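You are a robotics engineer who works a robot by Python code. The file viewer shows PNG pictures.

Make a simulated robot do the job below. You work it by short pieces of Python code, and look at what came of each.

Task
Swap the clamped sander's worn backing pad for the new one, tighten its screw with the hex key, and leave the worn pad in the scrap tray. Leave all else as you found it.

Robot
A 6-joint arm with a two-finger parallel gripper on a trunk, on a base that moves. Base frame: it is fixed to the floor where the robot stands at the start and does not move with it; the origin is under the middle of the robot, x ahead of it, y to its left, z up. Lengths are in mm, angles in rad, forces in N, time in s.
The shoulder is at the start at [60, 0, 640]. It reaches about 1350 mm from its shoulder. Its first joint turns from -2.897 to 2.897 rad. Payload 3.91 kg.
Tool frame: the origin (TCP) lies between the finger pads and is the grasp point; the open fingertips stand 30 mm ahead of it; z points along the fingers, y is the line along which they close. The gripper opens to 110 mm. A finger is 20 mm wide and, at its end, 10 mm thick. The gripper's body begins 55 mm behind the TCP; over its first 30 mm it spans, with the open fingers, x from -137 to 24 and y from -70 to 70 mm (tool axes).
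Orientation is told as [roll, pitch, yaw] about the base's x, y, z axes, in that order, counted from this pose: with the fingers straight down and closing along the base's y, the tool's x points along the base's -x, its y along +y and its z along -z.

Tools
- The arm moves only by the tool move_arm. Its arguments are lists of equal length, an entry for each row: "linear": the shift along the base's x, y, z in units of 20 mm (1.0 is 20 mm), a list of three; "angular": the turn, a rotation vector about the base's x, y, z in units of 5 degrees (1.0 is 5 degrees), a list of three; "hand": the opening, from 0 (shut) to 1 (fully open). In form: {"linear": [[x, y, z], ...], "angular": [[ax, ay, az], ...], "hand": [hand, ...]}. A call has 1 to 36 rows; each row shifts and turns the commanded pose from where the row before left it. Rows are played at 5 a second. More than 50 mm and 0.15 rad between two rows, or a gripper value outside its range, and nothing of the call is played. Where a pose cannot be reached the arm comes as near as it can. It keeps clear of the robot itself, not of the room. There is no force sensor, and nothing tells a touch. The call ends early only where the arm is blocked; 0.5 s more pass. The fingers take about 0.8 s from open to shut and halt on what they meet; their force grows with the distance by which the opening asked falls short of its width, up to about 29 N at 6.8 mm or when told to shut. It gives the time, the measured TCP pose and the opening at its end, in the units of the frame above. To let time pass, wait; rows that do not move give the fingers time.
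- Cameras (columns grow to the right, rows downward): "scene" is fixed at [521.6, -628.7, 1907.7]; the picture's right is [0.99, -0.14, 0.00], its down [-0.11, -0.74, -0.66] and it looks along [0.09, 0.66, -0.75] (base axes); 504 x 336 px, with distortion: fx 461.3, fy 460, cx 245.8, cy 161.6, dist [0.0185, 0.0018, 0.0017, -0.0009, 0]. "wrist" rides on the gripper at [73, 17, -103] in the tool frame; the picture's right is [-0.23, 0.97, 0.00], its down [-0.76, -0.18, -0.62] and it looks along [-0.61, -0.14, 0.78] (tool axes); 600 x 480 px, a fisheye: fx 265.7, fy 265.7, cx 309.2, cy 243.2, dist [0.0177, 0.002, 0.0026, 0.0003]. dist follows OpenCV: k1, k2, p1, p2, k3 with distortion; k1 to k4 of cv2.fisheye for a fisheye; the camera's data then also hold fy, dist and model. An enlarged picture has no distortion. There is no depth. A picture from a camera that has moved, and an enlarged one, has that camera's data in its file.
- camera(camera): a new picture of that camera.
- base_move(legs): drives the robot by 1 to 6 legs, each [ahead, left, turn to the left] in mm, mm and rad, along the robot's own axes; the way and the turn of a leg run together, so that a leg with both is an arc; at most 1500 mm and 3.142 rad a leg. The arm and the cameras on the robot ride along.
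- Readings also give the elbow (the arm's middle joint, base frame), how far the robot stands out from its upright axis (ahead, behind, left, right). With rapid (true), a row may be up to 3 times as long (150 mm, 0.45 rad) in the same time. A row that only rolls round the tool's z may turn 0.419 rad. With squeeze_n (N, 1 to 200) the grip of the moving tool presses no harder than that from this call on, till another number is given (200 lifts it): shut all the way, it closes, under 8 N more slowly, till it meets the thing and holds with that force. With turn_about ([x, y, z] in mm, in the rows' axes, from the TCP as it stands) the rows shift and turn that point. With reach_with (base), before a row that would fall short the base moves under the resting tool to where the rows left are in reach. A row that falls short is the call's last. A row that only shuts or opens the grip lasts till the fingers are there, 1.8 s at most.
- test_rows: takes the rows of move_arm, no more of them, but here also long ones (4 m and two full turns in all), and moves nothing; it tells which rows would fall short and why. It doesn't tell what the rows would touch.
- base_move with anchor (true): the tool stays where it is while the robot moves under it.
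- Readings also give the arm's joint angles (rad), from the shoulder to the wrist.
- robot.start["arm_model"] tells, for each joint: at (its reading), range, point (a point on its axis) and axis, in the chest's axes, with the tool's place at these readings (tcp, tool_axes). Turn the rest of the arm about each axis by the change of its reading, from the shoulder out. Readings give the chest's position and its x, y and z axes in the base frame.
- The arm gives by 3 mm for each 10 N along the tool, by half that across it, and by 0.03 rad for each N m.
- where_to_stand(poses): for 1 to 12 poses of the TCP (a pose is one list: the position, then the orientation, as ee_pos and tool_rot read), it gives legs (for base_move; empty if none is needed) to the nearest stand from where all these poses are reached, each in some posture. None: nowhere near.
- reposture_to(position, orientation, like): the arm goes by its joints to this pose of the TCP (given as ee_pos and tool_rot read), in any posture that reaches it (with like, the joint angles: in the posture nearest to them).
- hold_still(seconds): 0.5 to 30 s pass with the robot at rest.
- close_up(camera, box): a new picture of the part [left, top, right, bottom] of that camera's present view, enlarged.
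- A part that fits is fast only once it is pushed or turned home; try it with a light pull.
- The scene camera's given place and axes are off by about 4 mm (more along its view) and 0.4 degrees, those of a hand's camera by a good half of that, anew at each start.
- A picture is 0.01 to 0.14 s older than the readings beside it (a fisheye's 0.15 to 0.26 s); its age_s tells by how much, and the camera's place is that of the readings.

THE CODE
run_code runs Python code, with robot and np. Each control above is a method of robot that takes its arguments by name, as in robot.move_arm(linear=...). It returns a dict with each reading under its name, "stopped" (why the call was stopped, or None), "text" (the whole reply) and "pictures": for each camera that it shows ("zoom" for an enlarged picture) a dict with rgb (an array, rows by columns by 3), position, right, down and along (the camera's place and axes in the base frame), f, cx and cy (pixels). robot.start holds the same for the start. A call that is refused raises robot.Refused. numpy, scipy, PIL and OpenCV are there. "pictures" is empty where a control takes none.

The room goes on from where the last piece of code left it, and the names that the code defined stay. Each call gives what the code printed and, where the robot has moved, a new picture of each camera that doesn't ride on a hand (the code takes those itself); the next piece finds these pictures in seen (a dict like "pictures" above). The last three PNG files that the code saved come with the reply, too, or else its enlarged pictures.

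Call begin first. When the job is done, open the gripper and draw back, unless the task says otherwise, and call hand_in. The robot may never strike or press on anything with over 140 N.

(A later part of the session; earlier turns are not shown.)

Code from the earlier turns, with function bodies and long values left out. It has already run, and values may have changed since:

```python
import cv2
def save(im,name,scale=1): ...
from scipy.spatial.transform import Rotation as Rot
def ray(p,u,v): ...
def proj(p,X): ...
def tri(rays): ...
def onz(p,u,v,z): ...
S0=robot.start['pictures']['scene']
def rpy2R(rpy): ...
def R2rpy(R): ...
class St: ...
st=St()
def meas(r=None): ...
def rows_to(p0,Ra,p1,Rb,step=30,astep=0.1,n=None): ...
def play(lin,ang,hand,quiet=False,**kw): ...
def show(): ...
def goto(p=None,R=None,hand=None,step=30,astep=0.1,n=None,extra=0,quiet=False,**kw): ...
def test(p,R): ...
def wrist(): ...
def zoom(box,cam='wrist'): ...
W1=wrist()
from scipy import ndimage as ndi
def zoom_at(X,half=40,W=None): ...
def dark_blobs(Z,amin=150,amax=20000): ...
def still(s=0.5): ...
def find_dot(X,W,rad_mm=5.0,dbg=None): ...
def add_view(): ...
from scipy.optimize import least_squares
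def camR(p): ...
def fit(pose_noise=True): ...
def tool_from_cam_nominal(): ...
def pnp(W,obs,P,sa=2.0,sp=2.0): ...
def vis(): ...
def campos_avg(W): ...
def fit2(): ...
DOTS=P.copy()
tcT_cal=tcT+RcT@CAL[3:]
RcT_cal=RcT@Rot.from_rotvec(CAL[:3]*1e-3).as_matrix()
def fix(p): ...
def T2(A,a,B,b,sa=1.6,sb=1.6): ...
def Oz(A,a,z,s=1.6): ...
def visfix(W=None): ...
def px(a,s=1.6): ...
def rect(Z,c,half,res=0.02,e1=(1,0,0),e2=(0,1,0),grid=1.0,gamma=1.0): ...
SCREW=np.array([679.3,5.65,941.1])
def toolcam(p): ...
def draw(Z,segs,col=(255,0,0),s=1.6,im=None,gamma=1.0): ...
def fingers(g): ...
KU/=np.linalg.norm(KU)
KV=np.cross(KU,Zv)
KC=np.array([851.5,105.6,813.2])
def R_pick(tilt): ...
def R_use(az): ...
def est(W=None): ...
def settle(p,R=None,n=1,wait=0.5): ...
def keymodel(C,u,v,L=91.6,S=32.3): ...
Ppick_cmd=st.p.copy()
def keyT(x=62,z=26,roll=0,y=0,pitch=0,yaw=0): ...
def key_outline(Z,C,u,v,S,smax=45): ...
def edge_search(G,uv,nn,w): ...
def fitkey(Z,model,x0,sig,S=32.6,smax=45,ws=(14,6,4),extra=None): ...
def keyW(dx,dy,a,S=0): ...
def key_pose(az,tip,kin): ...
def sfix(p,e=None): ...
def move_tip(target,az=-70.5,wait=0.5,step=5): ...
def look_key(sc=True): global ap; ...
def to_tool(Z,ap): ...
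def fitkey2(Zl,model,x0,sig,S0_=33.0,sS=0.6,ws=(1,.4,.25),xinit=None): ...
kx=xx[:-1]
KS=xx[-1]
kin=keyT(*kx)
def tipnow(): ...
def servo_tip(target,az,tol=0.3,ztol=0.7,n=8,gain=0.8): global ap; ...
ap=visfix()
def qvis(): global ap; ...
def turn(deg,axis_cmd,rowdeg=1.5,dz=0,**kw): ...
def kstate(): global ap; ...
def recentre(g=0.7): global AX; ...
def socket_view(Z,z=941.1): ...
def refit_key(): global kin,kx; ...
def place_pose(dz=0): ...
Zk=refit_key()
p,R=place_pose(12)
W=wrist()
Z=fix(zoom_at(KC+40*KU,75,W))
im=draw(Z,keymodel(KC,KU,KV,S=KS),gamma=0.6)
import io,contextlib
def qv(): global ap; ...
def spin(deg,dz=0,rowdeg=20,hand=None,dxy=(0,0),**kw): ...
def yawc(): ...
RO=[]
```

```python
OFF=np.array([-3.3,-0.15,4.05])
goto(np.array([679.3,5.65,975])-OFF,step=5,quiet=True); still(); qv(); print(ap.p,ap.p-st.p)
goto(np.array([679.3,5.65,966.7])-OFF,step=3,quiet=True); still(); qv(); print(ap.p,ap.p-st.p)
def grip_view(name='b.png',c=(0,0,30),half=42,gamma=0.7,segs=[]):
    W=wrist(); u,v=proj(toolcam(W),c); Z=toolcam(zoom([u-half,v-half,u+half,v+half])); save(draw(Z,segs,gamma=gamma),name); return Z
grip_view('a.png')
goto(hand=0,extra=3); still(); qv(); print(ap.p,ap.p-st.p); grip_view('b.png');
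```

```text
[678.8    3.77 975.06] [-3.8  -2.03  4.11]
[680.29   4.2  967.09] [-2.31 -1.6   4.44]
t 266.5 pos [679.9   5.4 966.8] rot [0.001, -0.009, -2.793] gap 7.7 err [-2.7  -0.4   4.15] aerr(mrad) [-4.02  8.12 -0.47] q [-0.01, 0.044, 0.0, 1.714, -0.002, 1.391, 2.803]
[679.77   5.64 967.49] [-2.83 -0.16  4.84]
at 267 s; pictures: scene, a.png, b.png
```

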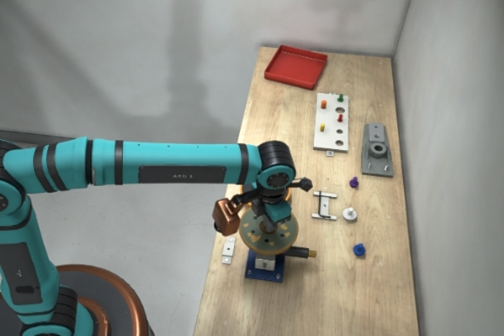

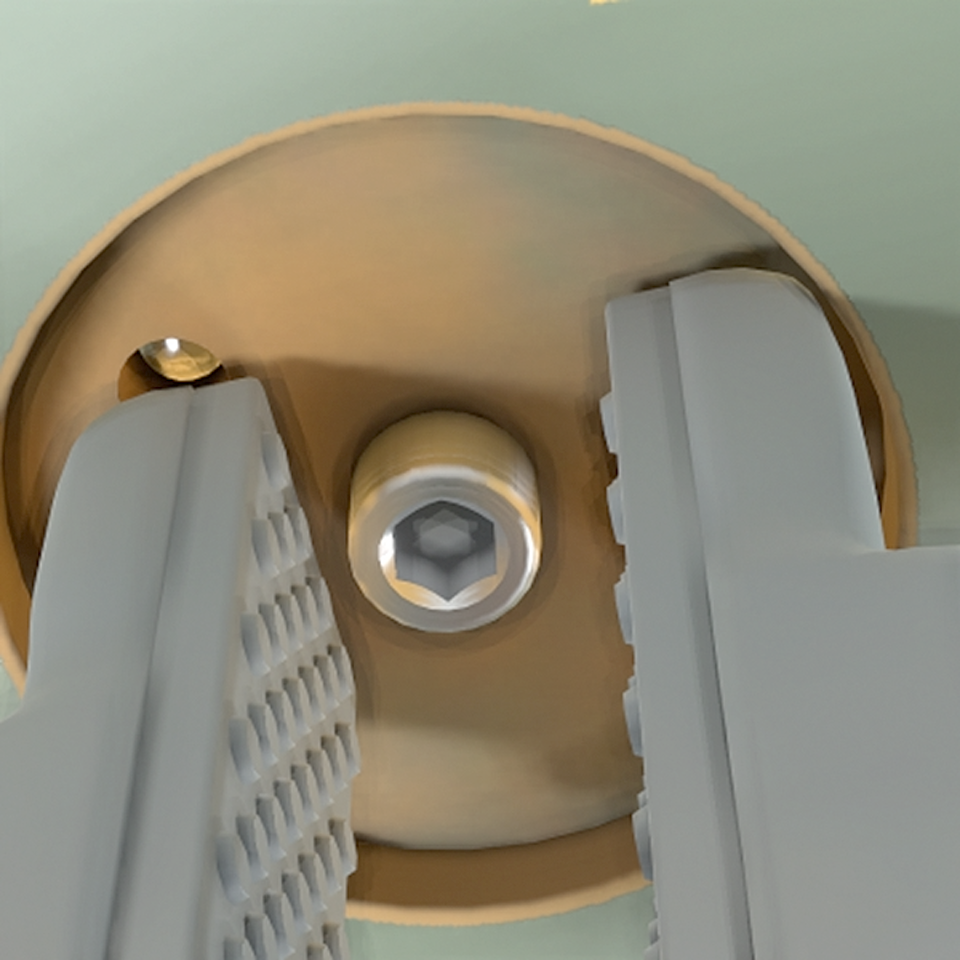

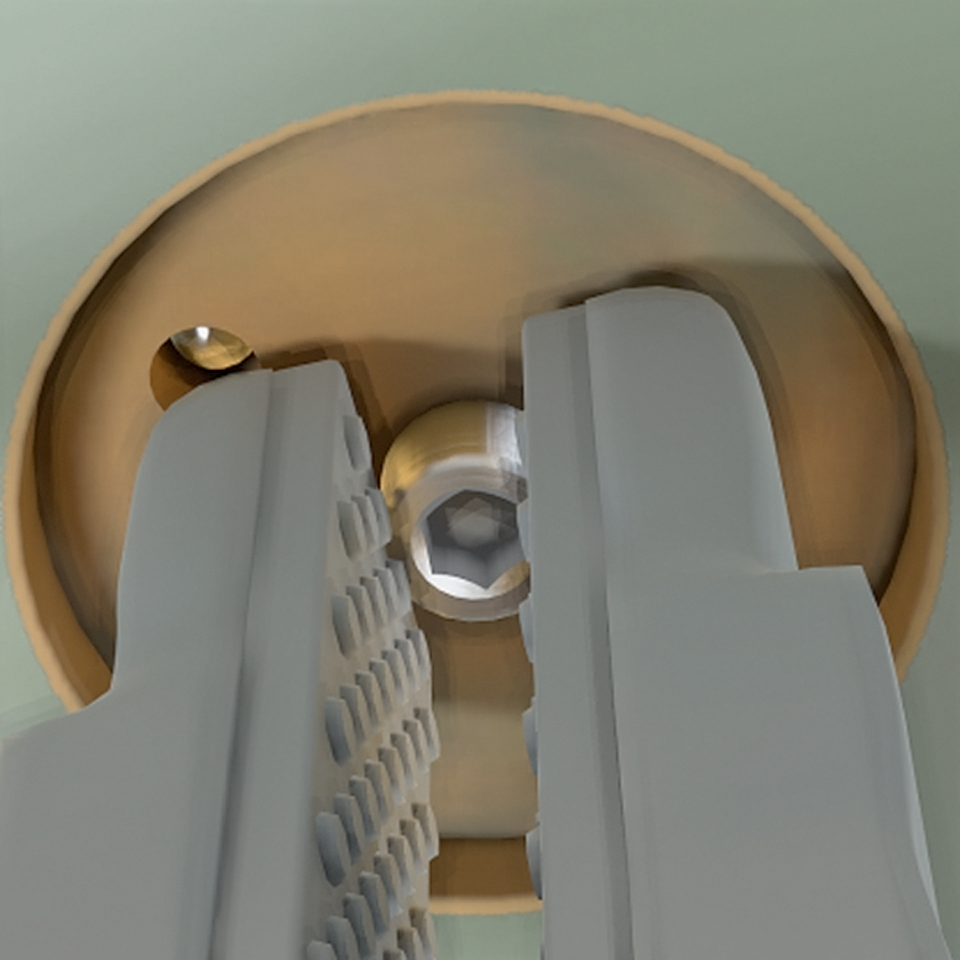

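```python
spin(30,rowdeg=10); still(); qv(); Za=grip_view('a.png',half=30); print(ap.p,ap.p-st.p,st.last['finger_gap'])
spin(290,dz=0.4,rowdeg=15); still(); qv(); Zb=grip_view('b.png',half=30); print(ap.p,ap.p-st.p,st.last['finger_gap'])
goto(hand=15/110,extra=2,quiet=True); still(); qv()
def head_z(Z,dbg=None):
    """height of the screw's top from its outline, assuming it is on the axis"""
    return None
Z=ap(zoom_at(SCREW,30)); save(np.hstack([rect(Z,[679.3,5.65,z],7.5,0.03) for z in (941.3,942.3,943.3)]),'c.png')
```

```text
[679.75   5.74 967.66] [-2.85 -0.06  5.01] 7.7
[679.51   5.3  968.55] [-3.09 -0.5   5.5 ] 7.6
at 275 s; pictures: scene, a.png, b.png, c.png
```

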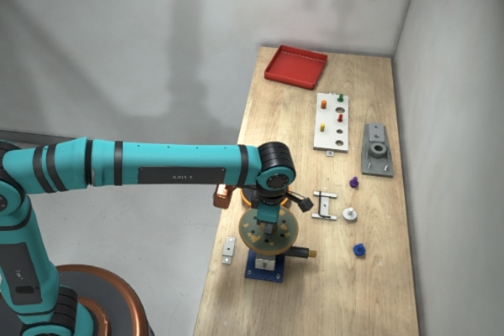

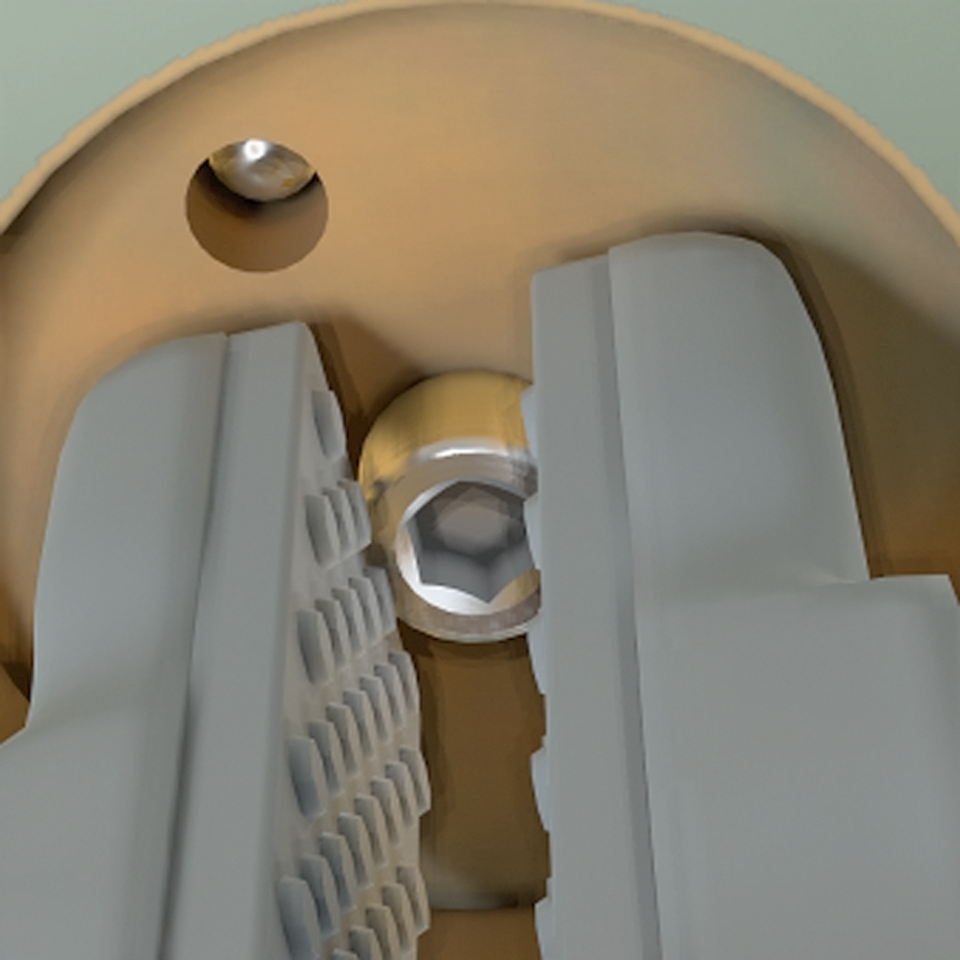

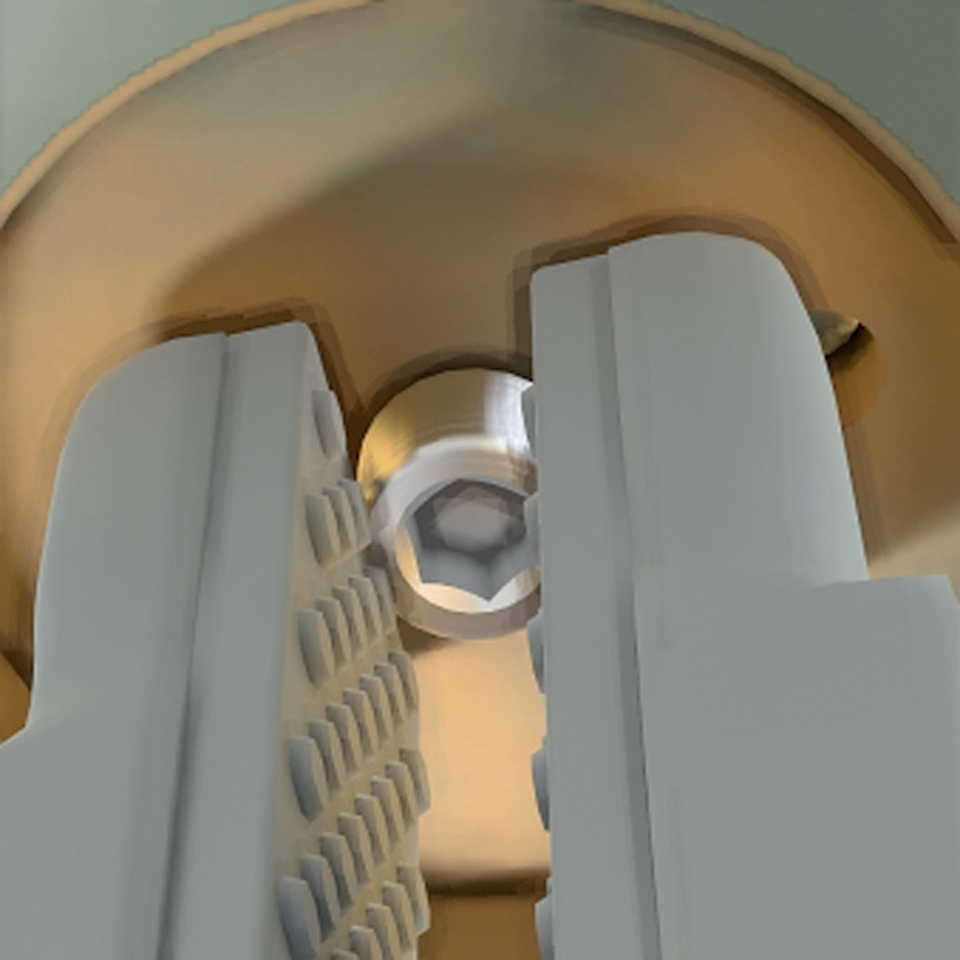

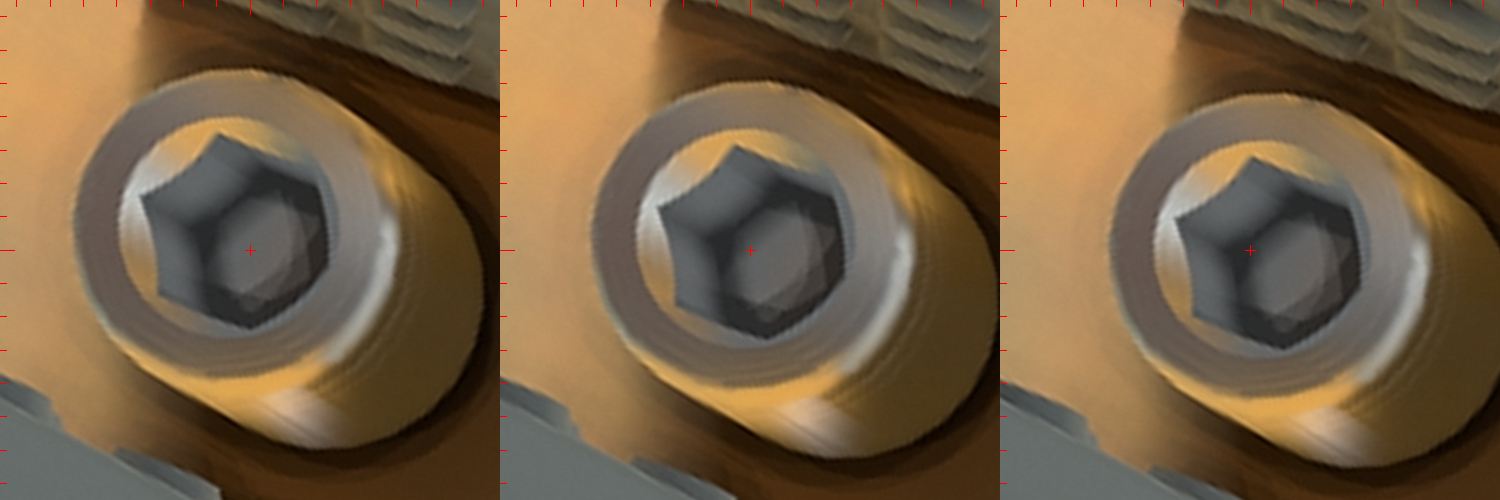

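```python
turns=410.
def stroke_out():
    global turns
    spin(-320,rowdeg=22)
    top=941.3+turns/360
    goto(np.array([679.3,5.65,top-4.8+30])-OFF,quiet=True); 
    goto(hand=0,extra=2,quiet=True); still(); qv(); z0=ap.p[2]
    spin(320,dz=0.9,rowdeg=16); turns+=320; still(); qv(); z1=ap.p[2]
    goto(st.p+[0,0,2.0],step=1,quiet=True); still(); qv(); z2=ap.p[2]
    print('turns %.2f z0 %.2f rise %.2f pull %.2f'%(turns/360,z0,z1-z0,z2-z1),'xy',ap.p[:2],'gap',st.last['finger_gap'])
    return z2-z1
for k in range(3):
    d=stroke_out()
    if d>1.0: print('free?'); break
    goto(st.p-[0,0,2.0],quiet=True); goto(hand=15/110,extra=2,quiet=True)
still(); qv(); grip_view('b.png')
Z=ap(zoom_at(SCREW+[0,0,3],30)); top=941.3+turns/360; save(np.hstack([rect(Z,[679.3,5.65,z],7.5,0.03) for z in (top-1,top,top+1)]),'c.png')
```

```text
turns 2.03 z0 967.49 rise 0.84 pull 0.14 xy [679.43   5.74] gap 8.7
turns 2.92 z0 967.49 rise 0.67 pull 0.33 xy [679.36   5.58] gap 8.8
turns 3.81 z0 967.31 rise 0.86 pull 0.03 xy [678.32   5.5 ] gap 8.2
at 315 s; pictures: scene, b.png, c.png
```

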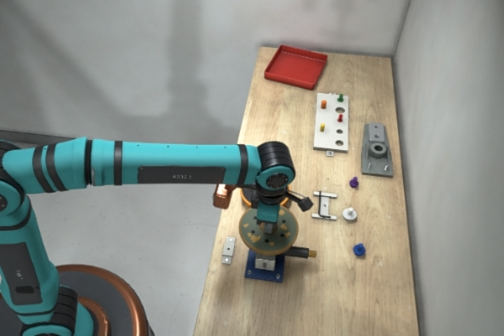

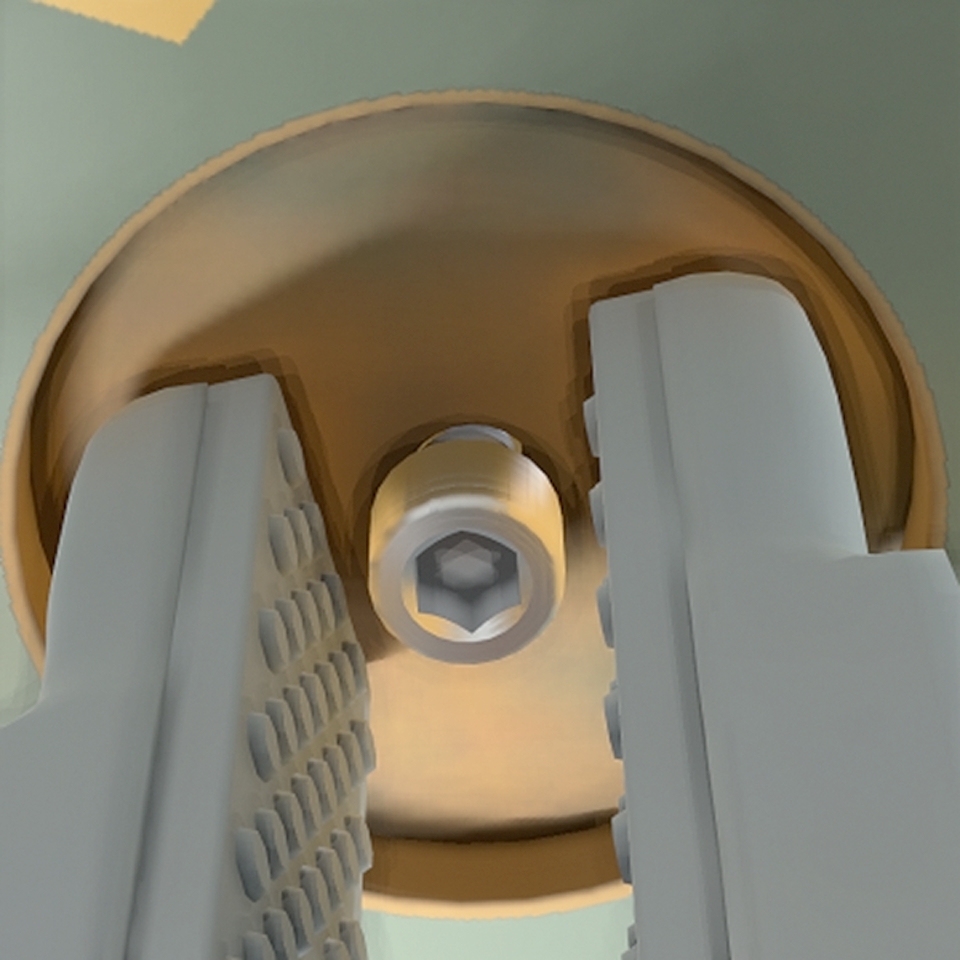

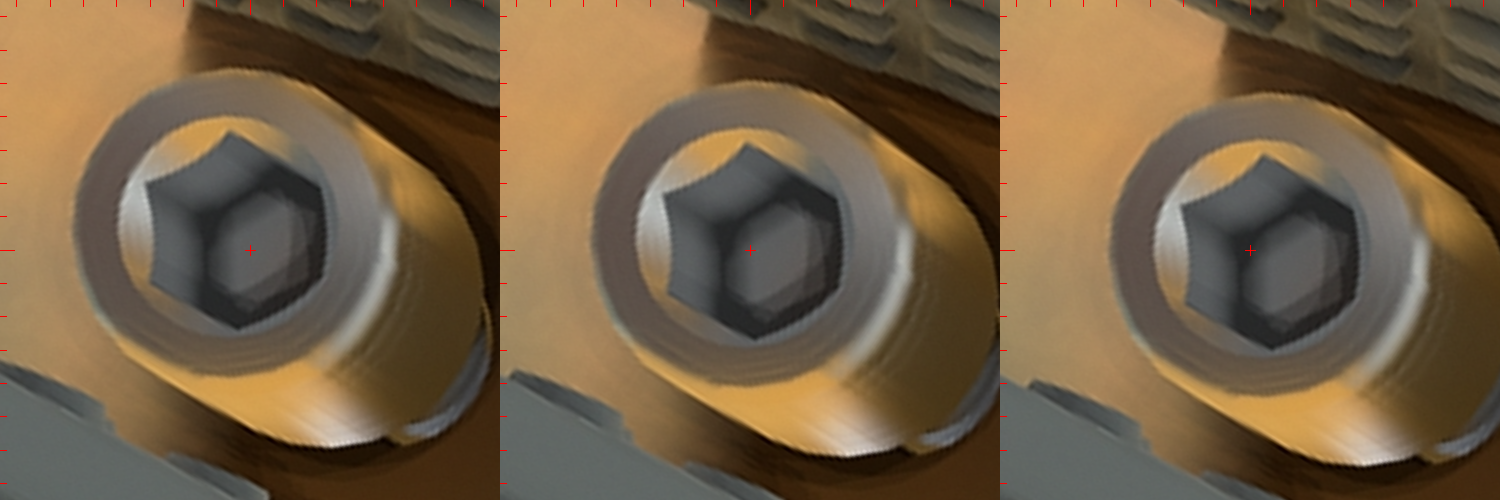

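```python
def centre_on(target,gain=1.0):
    global OFF
    still(); qv(); OFF=0.5*OFF+0.5*(ap.p-st.p) if np.linalg.norm(OFF-(ap.p-st.p))<1.2 else ap.p-st.p
    goto(np.array(target)-OFF,quiet=True)
def stroke_out():
    global turns
    spin(-320,rowdeg=22)
    top=941.5+turns/360
    centre_on([679.3,5.65,top-6.0+30])
    goto(hand=0,extra=2,quiet=True); still(); qv(); z0=ap.p[2]
    spin(320,dz=0.9,rowdeg=16); turns+=320; still(); qv(); z1=ap.p[2]
    goto(st.p+[0,0,2.0],step=1,quiet=True); still(); qv(); z2=ap.p[2]
    print('turns %.2f z0 %.2f rise %.2f pull %.2f'%(turns/360,z0,z1-z0,z2-z1),'xy',ap.p[:2],'gap',st.last['finger_gap'],'OFF',OFF)
    return z2-z1
for k in range(4):
    d=stroke_out()
    if d>0.9: print('free?'); break
    goto(st.p-[0,0,2.0],quiet=True); goto(hand=15/110,extra=2,quiet=True)
still(); qv(); grip_view('b.png');
```

```text
turns 4.69 z0 970.43 rise 1.94 pull -0.15 xy [679.78   5.65] gap 7.9 OFF [-3.95 -1.24 -0.04]
turns 5.58 z0 970.47 rise 1.38 pull 0.79 xy [679.89   6.1 ] gap 8.9 OFF [-3.71 -0.89  0.07]
turns 6.47 z0 970.90 rise 0.09 pull 1.77 xy [679.38   6.11] gap 8.7 OFF [-3.47 -0.88 -0.38]
free?
at 355 s; pictures: scene, b.png
```

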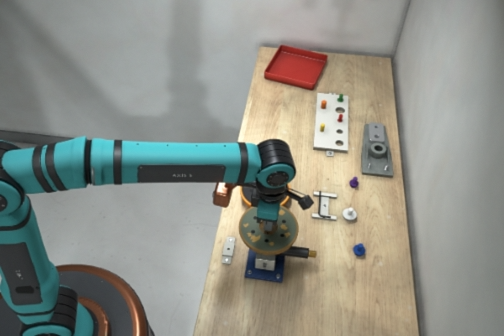

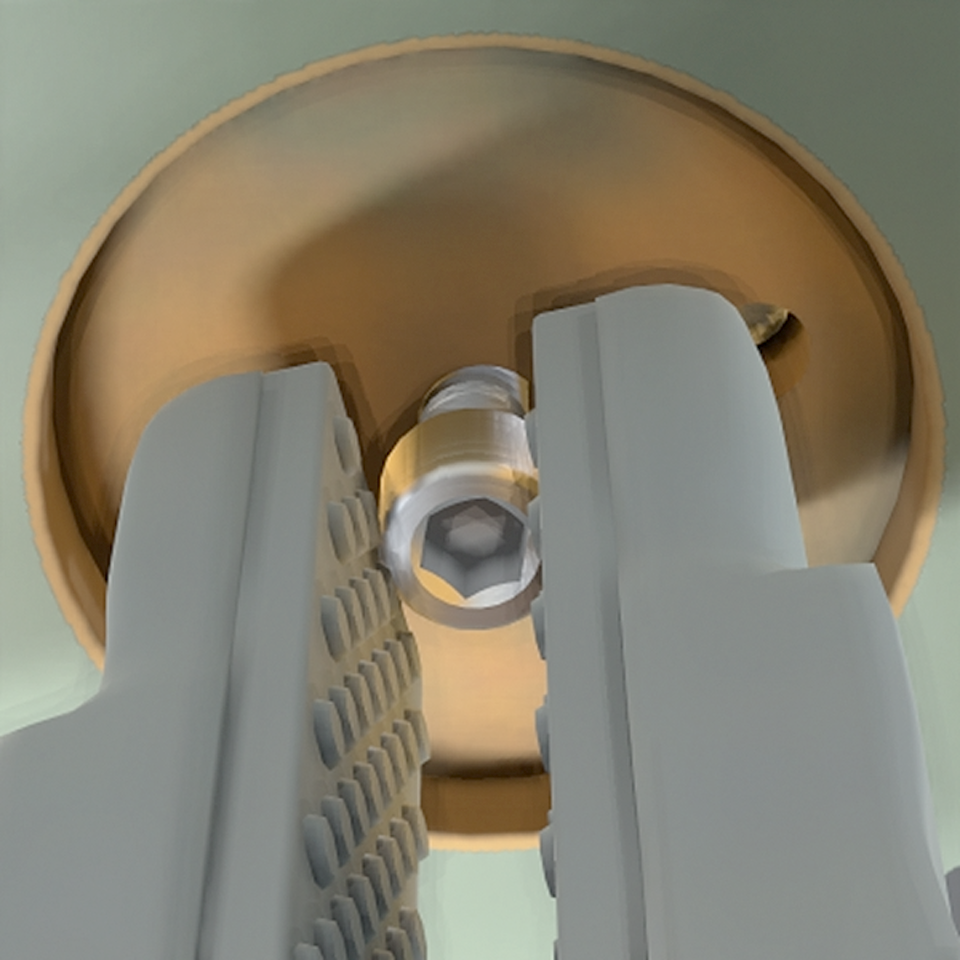

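```python
z0=ap.p[2]; r0=est()[0]
goto(st.p+[0,0,4.0],step=1,quiet=True); still(); qv(); print(ap.p,ap.p[2]-z0,est()[0]-r0,st.last['finger_gap']); grip_view('b.png')
save(zoom([247,210,289,238],'scene'),'c.png',2)
```

```text
[679.23   5.44 976.55] 3.7883956932441833 [ 0.09 -1.11  3.55] 8.7
at 356 s; pictures: scene, b.png, c.png
```

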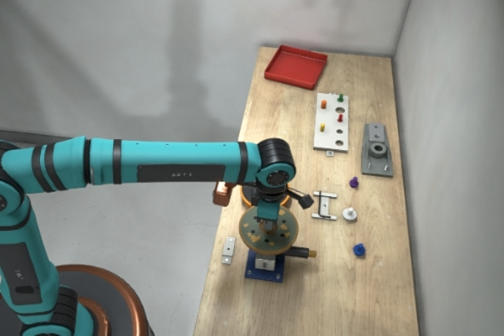

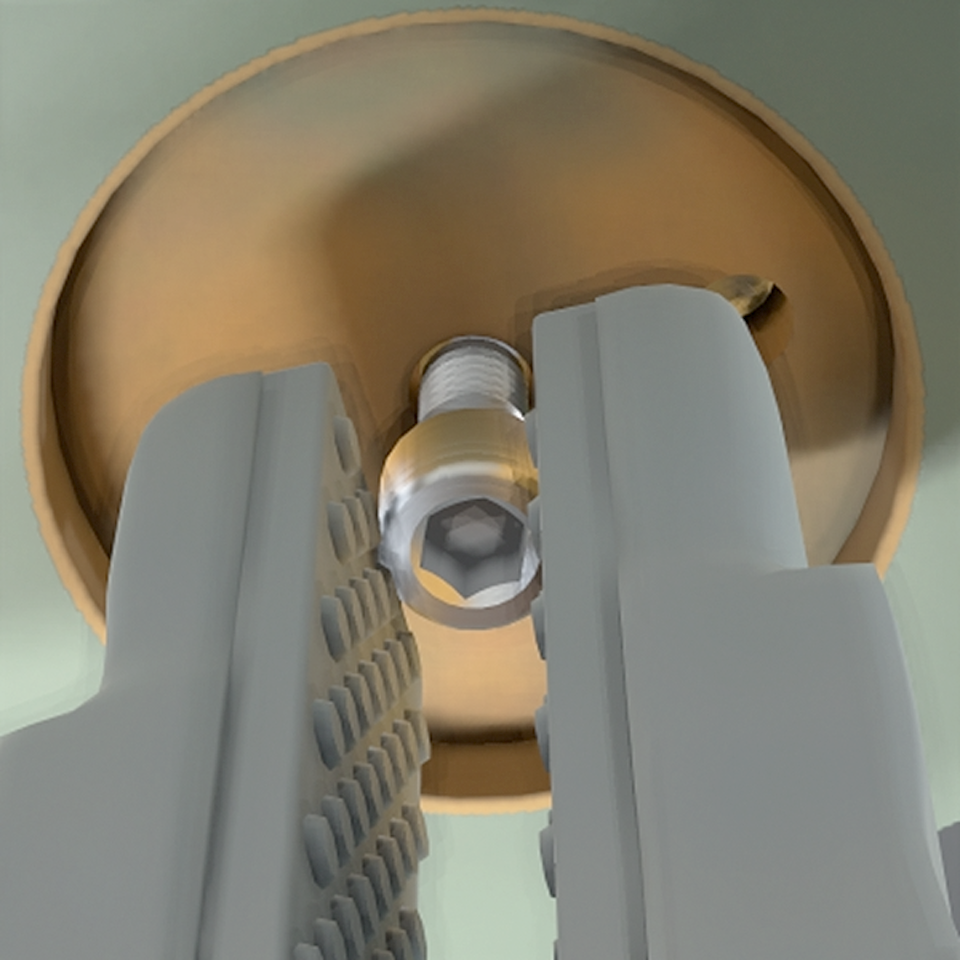

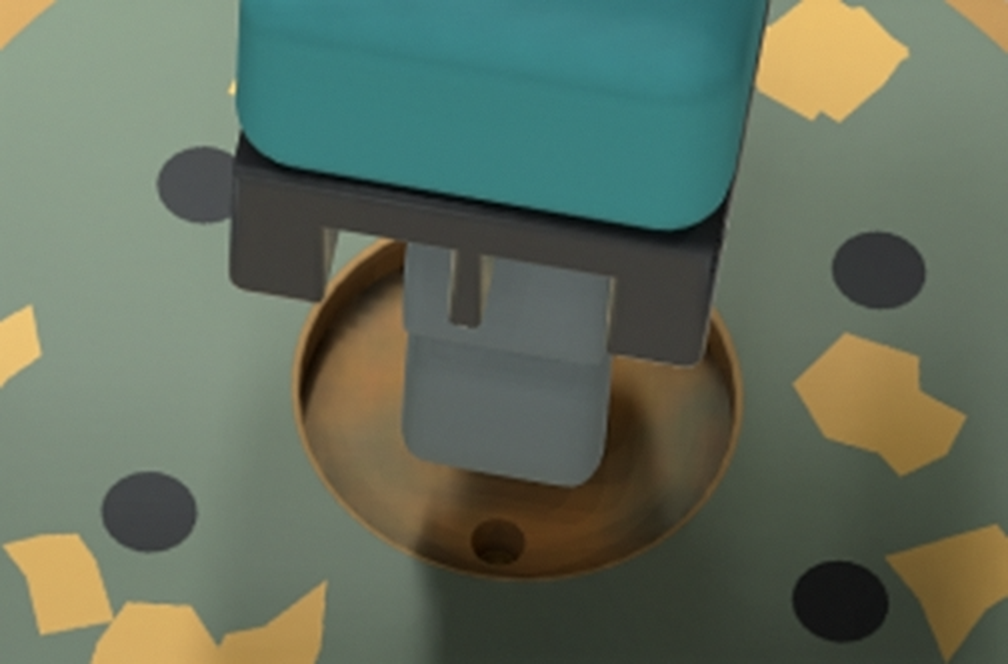

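```python
goto(st.p-[0,0,5.3],step=1.5,quiet=True); still(); qv(); print(ap.p)
goto(hand=16/110,extra=3,quiet=True); goto(st.p+[0,0,25],step=8,quiet=True); still(); qv()
Z=ap(zoom_at(SCREW+[0,0,3],30)); save(np.hstack([rect(Z,[679.3,5.65,z],7.5,0.03) for z in (945.5,946.5,947.5)]),'c.png')
for a in [(172,108),(250,425),(450,80),(487,410),(573,398)]: print(a,onz(fix(W1),a[0]/1.5,a[1]/1.5,800.7))
for a in [(194,335),(418,335),(260.5,47),(392,57),(280,45),(327,55),(313,88),(264,78)]: print(a,onz(sfix(S0),*a,800.7),onz(sfix(S0),*a,830))
```

```text
[679.9    5.55 971.86]
(172, 108) [ 441.96 -260.87  800.7 ]
(250, 425) [ 899.61 -408.5   800.7 ]
(450, 80) [527.96  28.03 800.7 ]
(487, 410) [943.53 -22.24 800.7 ]
(573, 398) [949.7  101.42 800.7 ]
(194, 335) [ 469.76 -183.86  800.7 ] [ 471.21 -195.62  830.  ]
(418, 335) [1004.02 -258.64  800.7 ] [ 991.34 -268.42  830.  ]
(260.5, 47) [825.26 981.89 800.7 ] [817.31 939.32 830.  ]
(392, 57) [1343.45  840.38  800.7 ] [1321.81  801.55  830.  ]
(280, 45) [908.49 985.31 800.7 ] [898.34 942.66 830.  ]
(327, 55) [1085.14  889.63  800.7 ] [1070.32  849.51  830.  ]
(313, 88) [977.8  690.42 800.7 ] [965.82 655.55 830.  ]
(264, 78) [804.66 775.29 800.7 ] [797.25 738.19 830.  ]
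at 361 s; pictures: scene, c.png
```

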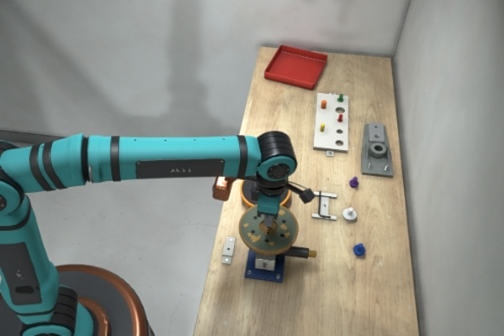

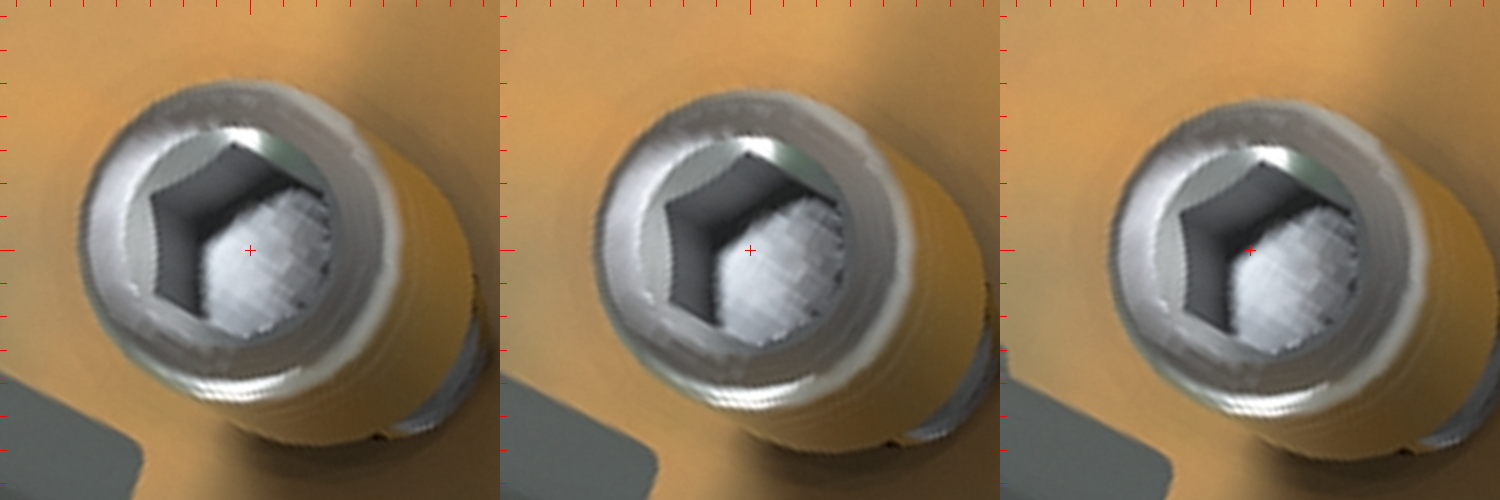

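```python
spin(-160,rowdeg=20); goto(np.array([679.3,5.65-47.6,995])-OFF,[0,0,0],hand=59/110,extra=2); 
centre_on([679.3,5.65-47.6,976]); centre_on([679.3,5.65-47.6,973]); still(); qv(); print(ap.p-[679.3,5.65-47.6,966.3],OFF,st.last['finger_gap'])
save(wrist(),'a.png',1.5); grip_view('b.png',c=(0,12,28),half=85);
```

```text
t 363.9 pos [682.5 -42.7 993.5] rot [0.004, -0.004, 0.008] gap 59.0 err [-0.27 -1.63 -1.88] aerr(mrad) [ 4.02 -3.98  8.01] q [0.07, 0.04, 0.0, 1.669, 0.003, 1.428, -0.079]
[-1.12  0.8   6.08] [-1.36 -1.74 -1.95] 59.0
at 367 s; pictures: scene, a.png, b.png
```

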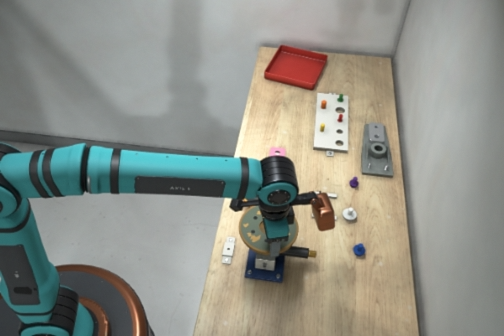

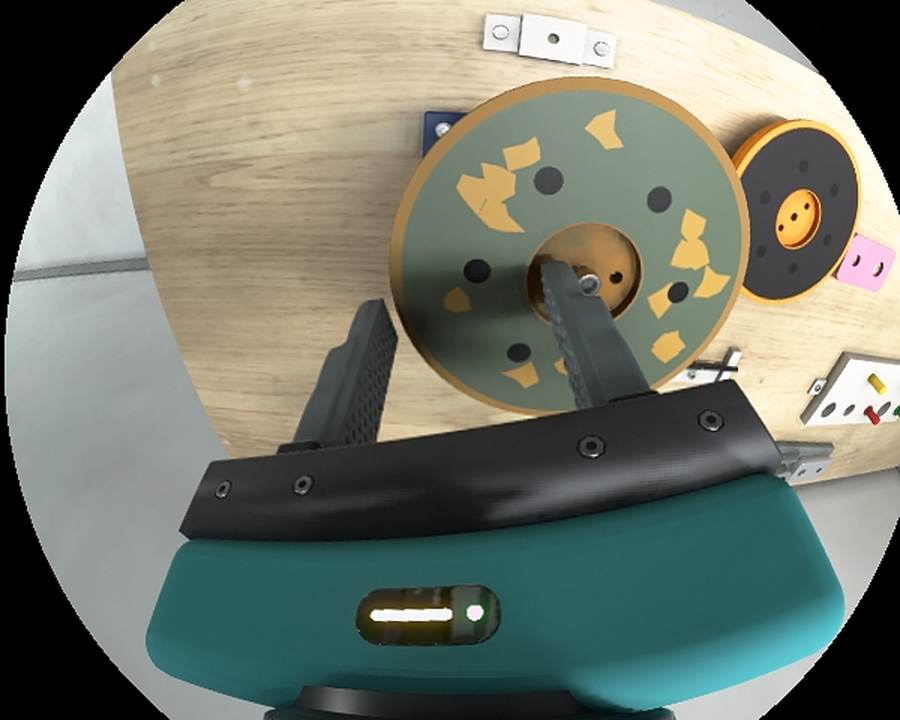

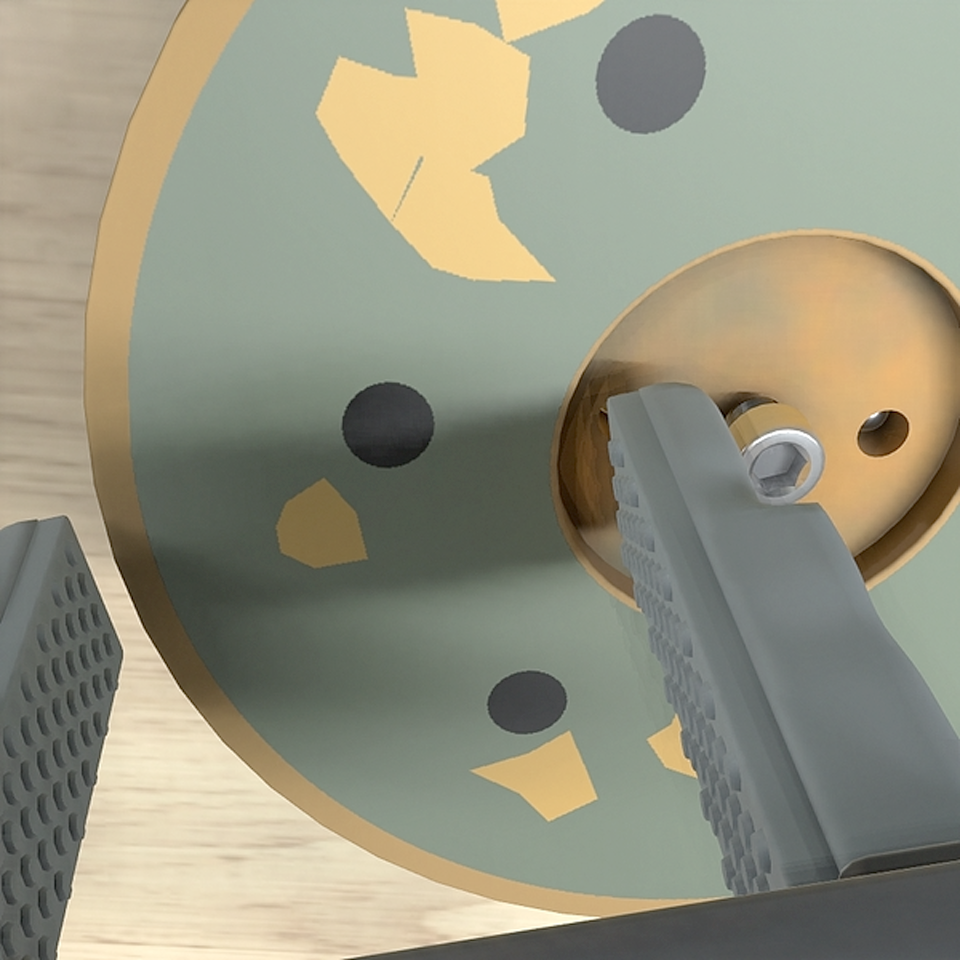

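```python
goto(st.p+[1.0,-0.8,-2],quiet=True); goto(st.p+[0,0,-4],step=2,quiet=True); still(); qv(); print(ap.p-[679.3,5.65-47.6,966.3],1000*ap.R[:2,2])
goto(hand=0,extra=4); still(); qv(); print(ap.p-[679.3,5.65-47.6,966.3],1000*ap.R[:2,2])
REFW=ap(wrist()); REFap=ap
def pad_in_hand(P,guessR,guessp):
    """pose of the pad (dots P given in the pad's reference pose) relative to the tool: returns tool pose in that reference"""
    W=wrist(); Wg=dict(W); Wg['position']=guessp+guessR@tcT_cal; Wg['right'],Wg['down'],Wg['along']=(guessR@RcT_cal).T
    obs={}
    for i,X in enumerate(P):
        o=find_dot(X,Wg)
        if o is not None: obs[i]=o
    def pose(e): return guessp+e[3:],Rot.from_rotvec(e[:3]*1e-3).as_matrix()@guessR
    def res(e):
        p,R=pose(e); oo=p+R@tcT_cal; RR=R@RcT_cal; out=[e[:3]/30,e[3:]/5]
        for i,ob in obs.items():
            c=(P[i]-oo)@RR; out.append((c[:2]/c[2]-ob)/0.0003)
        return np.concatenate(out)
    s=least_squares(res,np.zeros(6)); print('in hand',list(obs),s.x,round(2*s.cost,1)); return pose(s.x)
goto(st.p+[0,0,4],step=1.5); still(); pad_in_hand(DOTS,REFap.R,REFap.p)
grip_view('b.png',c=(0,12,28),half=85);
```

```text
[-0.49 -0.33  0.58] [3.46 1.31]
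t 369.8 pos [678.1 -42.  967.2] rot [0.002, -0.003, 0.003] gap 53.2 err [-3.56 -0.99 -1.75] aerr(mrad) [ 2. -3.  3.] q [0.07, 0.038, 0.0, 1.719, 0.002, 1.377, -0.072]
[-0.35 -0.05  0.53] [3.87 0.88]
t 371.5 pos [678.1 -42.2 970.2] rot [-0.003, -0.005, 0.005] gap 53.2 err [-3.56 -1.19 -2.75] aerr(mrad) [-2.99 -5.01  4.99] q [0.068, 0.038, 0.0, 1.712, 0.0, 1.384, -0.072]
in hand [0, 1, 2, 4, 5] [-1.05  0.68 -0.35 -0.01  0.02  0.07] 6.1
at 372 s; pictures: scene, b.png
```

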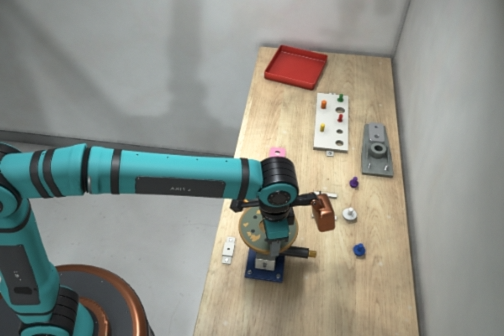

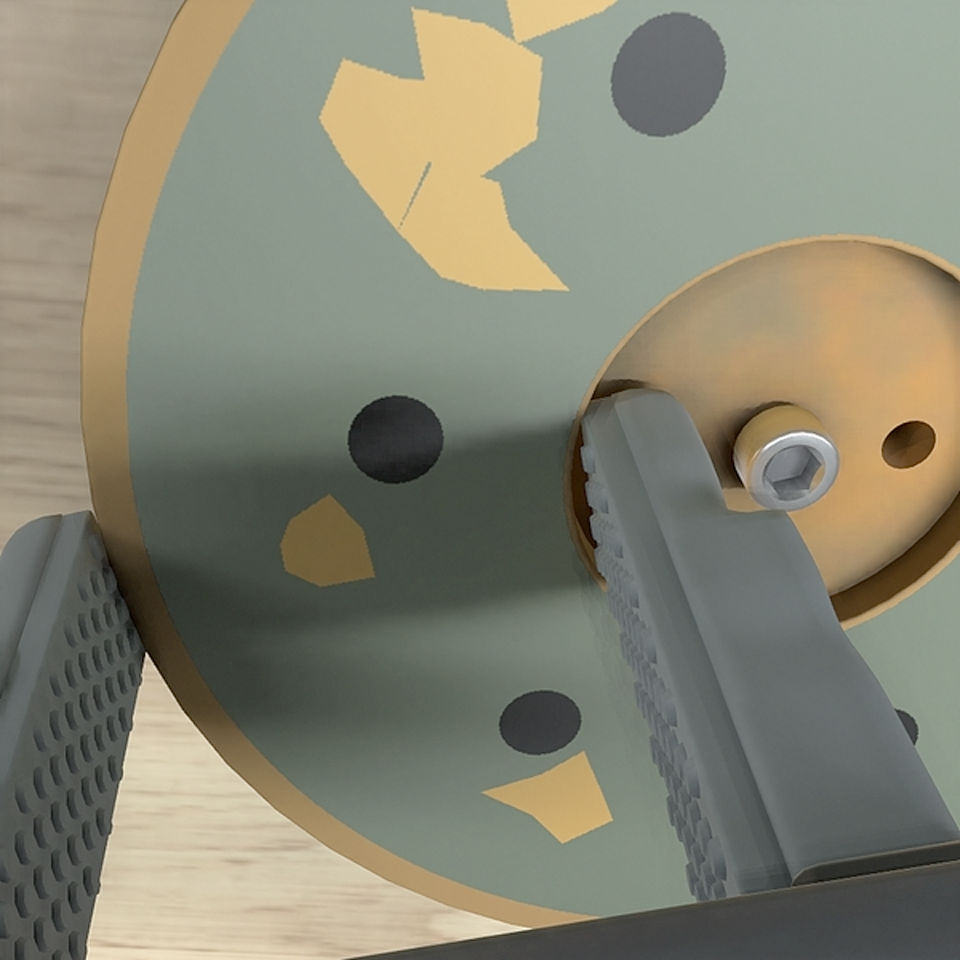

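```python
goto(st.p+[0,0,10],step=2,quiet=True); still(); pad_in_hand(DOTS,REFap.R,REFap.p)
goto(st.p+[0,0,30],step=6); still(); pad_in_hand(DOTS,REFap.R,REFap.p); grip_view('b.png',c=(0,12,28),half=85)
goto(st.p+[90,-206,0],step=15); still(); pad_in_hand(DOTS,REFap.R,REFap.p)
save(wrist(),'a.png',1.5); save(zoom([236,205,320,261],'scene'),'c.png',2)
```

```text
in hand [] [0. 0. 0. 0. 0. 0.] 0.0
t 375.5 pos [ 678.5  -40.6 1009. ] rot [-0.001, -0.003, 0.007] gap 53.2 err [-3.16  0.41 -3.95] aerr(mrad) [-0.99 -3.    7.  ] q [0.066, 0.035, 0.0, 1.644, 0.0, 1.457, -0.072]
in hand [] [0. 0. 0. 0. 0. 0.] 0.0
t 380.3 pos [ 769.1 -244.7 1010.9] rot [-0.001, -0.003, 0.007] gap 53.2 err [-2.56  2.31 -2.05] aerr(mrad) [-0.99 -3.    7.  ] q [0.335, 0.257, 0.0, 1.367, 0.002, 1.511, -0.342]
in hand [] [0. 0. 0. 0. 0. 0.] 0.0
at 381 s; pictures: scene, b.png, a.png, c.png
```

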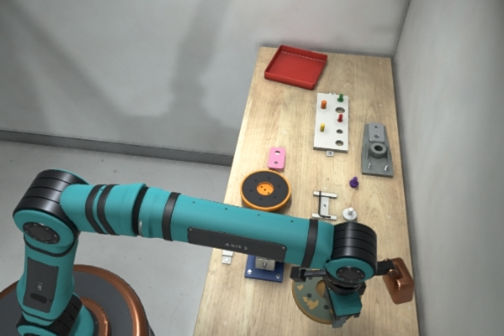

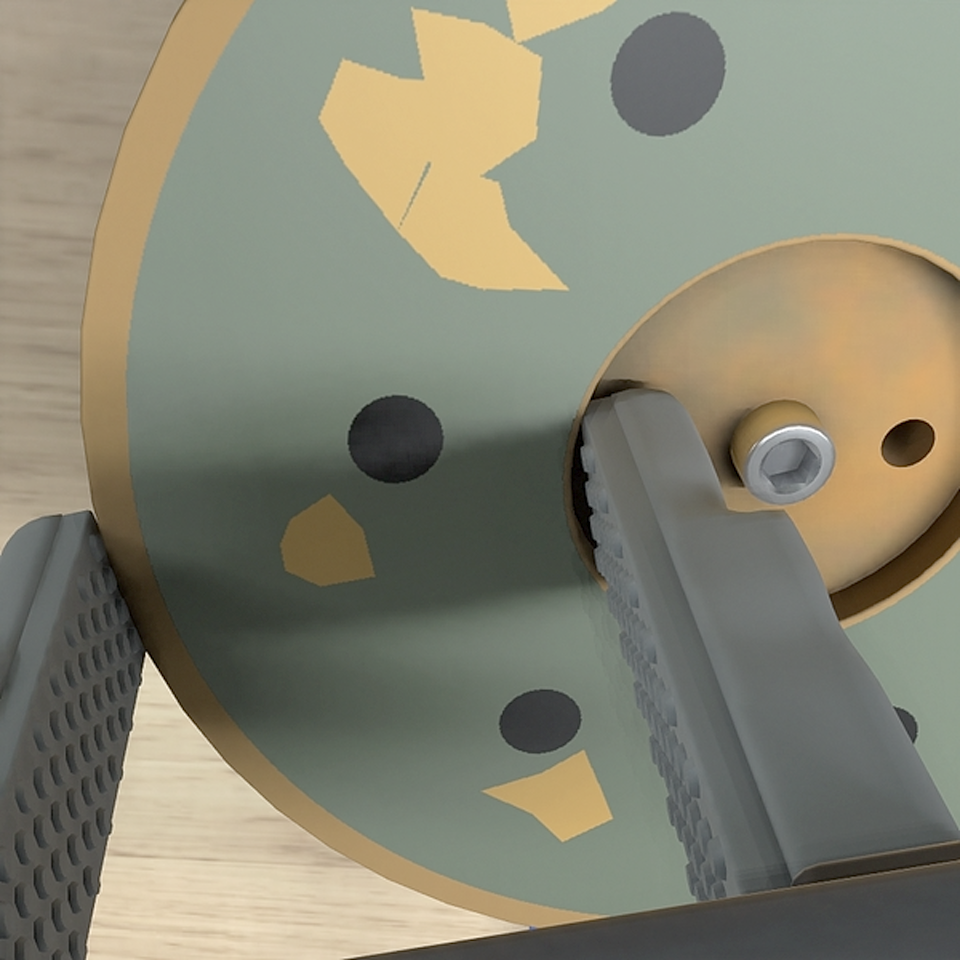

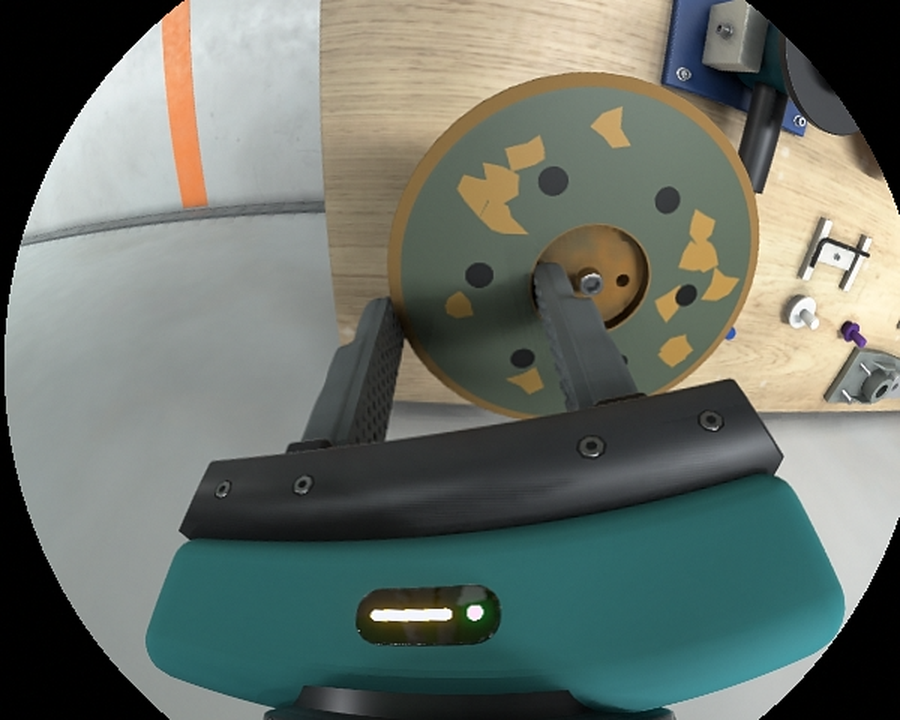

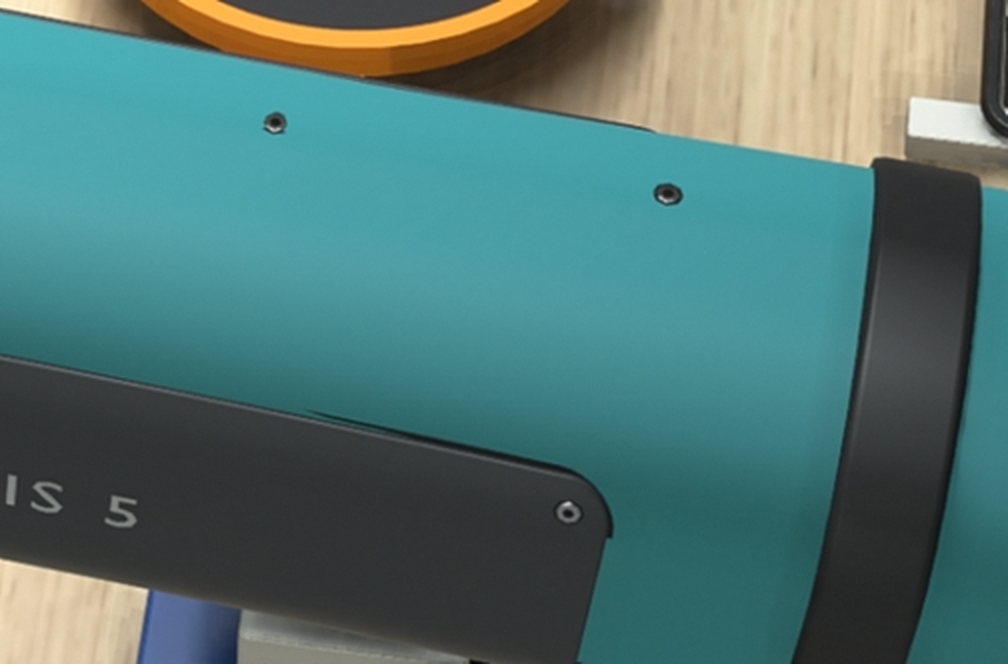

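```python
def find_dot(X,W,rad_mm=5.0,mincon=15):
    u,v=proj(W,X)
    if not(35<u<565 and 35<v<445): return None
    Z=zoom([u-30,v-30,u+30,v+30])
    for k in ('position','right','down','along'): Z[k]=W[k]
    uu,vv=proj(Z,X); rp=rad_mm*Z['f']/((X-Z['position'])@Z['along'])
    g=cv2.GaussianBlur(Z['rgb'][...,1].astype(np.float32),(0,0),1.5 if mincon>=15 else 3)
    yy,xx=np.mgrid[:g.shape[0],:g.shape[1]]
    rr=np.hypot(xx-uu,yy-vv)
    if not (rr<rp*0.35).any() or not(0<=uu<600 and 0<=vv<600): return None
    inn=np.median(g[rr<rp*0.35]); out=np.percentile(g[(rr>rp*1.5)&(rr<rp*2.0)],30)
    if out-inn<mincon: return None
    m=g<(inn+out)/2; lab,n=ndi.label(m); l=lab[int(vv),int(uu)]
    if l==0: return None
    mm=ndi.binary_fill_holes(lab==l); A=mm.sum()
    if not 0.4<A/(np.pi*rp*rp)<1.6: return None
    cs,_=cv2.findContours(mm.astype(np.uint8),cv2.RETR_EXTERNAL,cv2.CHAIN_APPROX_NONE)
    e=cv2.fitEllipse(cs[0]); 
    if abs(np.pi*e[1][0]*e[1][1]/4/A-1)>0.06: return None
    cy,cx=ndi.center_of_mass(mm)
    return np.array([(cx-Z['cx'])/Z['f'],(cy-Z['cy'])/Z['f']])
pad_in_hand(DOTS,REFap.R,REFap.p)
goto([st.p[0],st.p[1],800.7+25.3+40+2],step=15); still()
ims=[]
def scr_crop():
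    W=wrist(); u,v=proj(toolcam(W),[0,47.6,22]); return cv2.resize(zoom([u-25,v-25,u+25,v+25])['rgb'],(300,300),interpolation=cv2.INTER_AREA)
for k in range(5):
    print('pad top above bench',est()[0][2]-25.3-800.7,'cmd',st.p[2]); pad_in_hand(DOTS,REFap.R,REFap.p); ims.append(scr_crop())
    if k<4: goto(st.p-[0,0,4],step=2,quiet=True); still()
save(np.hstack(ims),'a.png')
```

```text
in hand [0, 1, 2, 4, 5] [ 1.17 -1.29 -0.88 -0.05 -0.07  0.17] 2.7
t 383.4 pos [ 769.5 -247.6  867.5] rot [-0.001, -0.003, 0.007] gap 53.2 err [-2.16 -0.59 -0.5 ] aerr(mrad) [-0.99 -3.    7.  ] q [0.337, 0.284, 0.0, 1.592, 0.002, 1.26, -0.342]
pad top above bench 41.303021802588205 cmd 868.0000000000002
in hand [0, 1, 2, 4, 5] [ 1.67 -1.79 -1.07 -0.06 -0.07  0.12] 3.4
pad top above bench 36.965417605342964 cmd 864.0000000000002
in hand [0, 1, 2, 4, 5] [ 1.72 -1.78 -1.1  -0.05 -0.07  0.12] 3.7
pad top above bench 31.281855875577435 cmd 860.0000000000002
in hand [0, 1, 2, 4, 5] [ 1.73 -1.8  -1.17 -0.05 -0.07  0.12] 3.9
pad top above bench 28.509234634333325 cmd 856.0000000000002
in hand [0, 1, 2, 4, 5] [ 1.73 -1.81 -1.22 -0.05 -0.07  0.12] 3.8
pad top above bench 24.18781660141076 cmd 852.0000000000002
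in hand [0, 1, 2, 4, 5] [ 1.74 -1.79 -1.27 -0.05 -0.07  0.11] 3.8
at 389 s; pictures: scene, a.png
```

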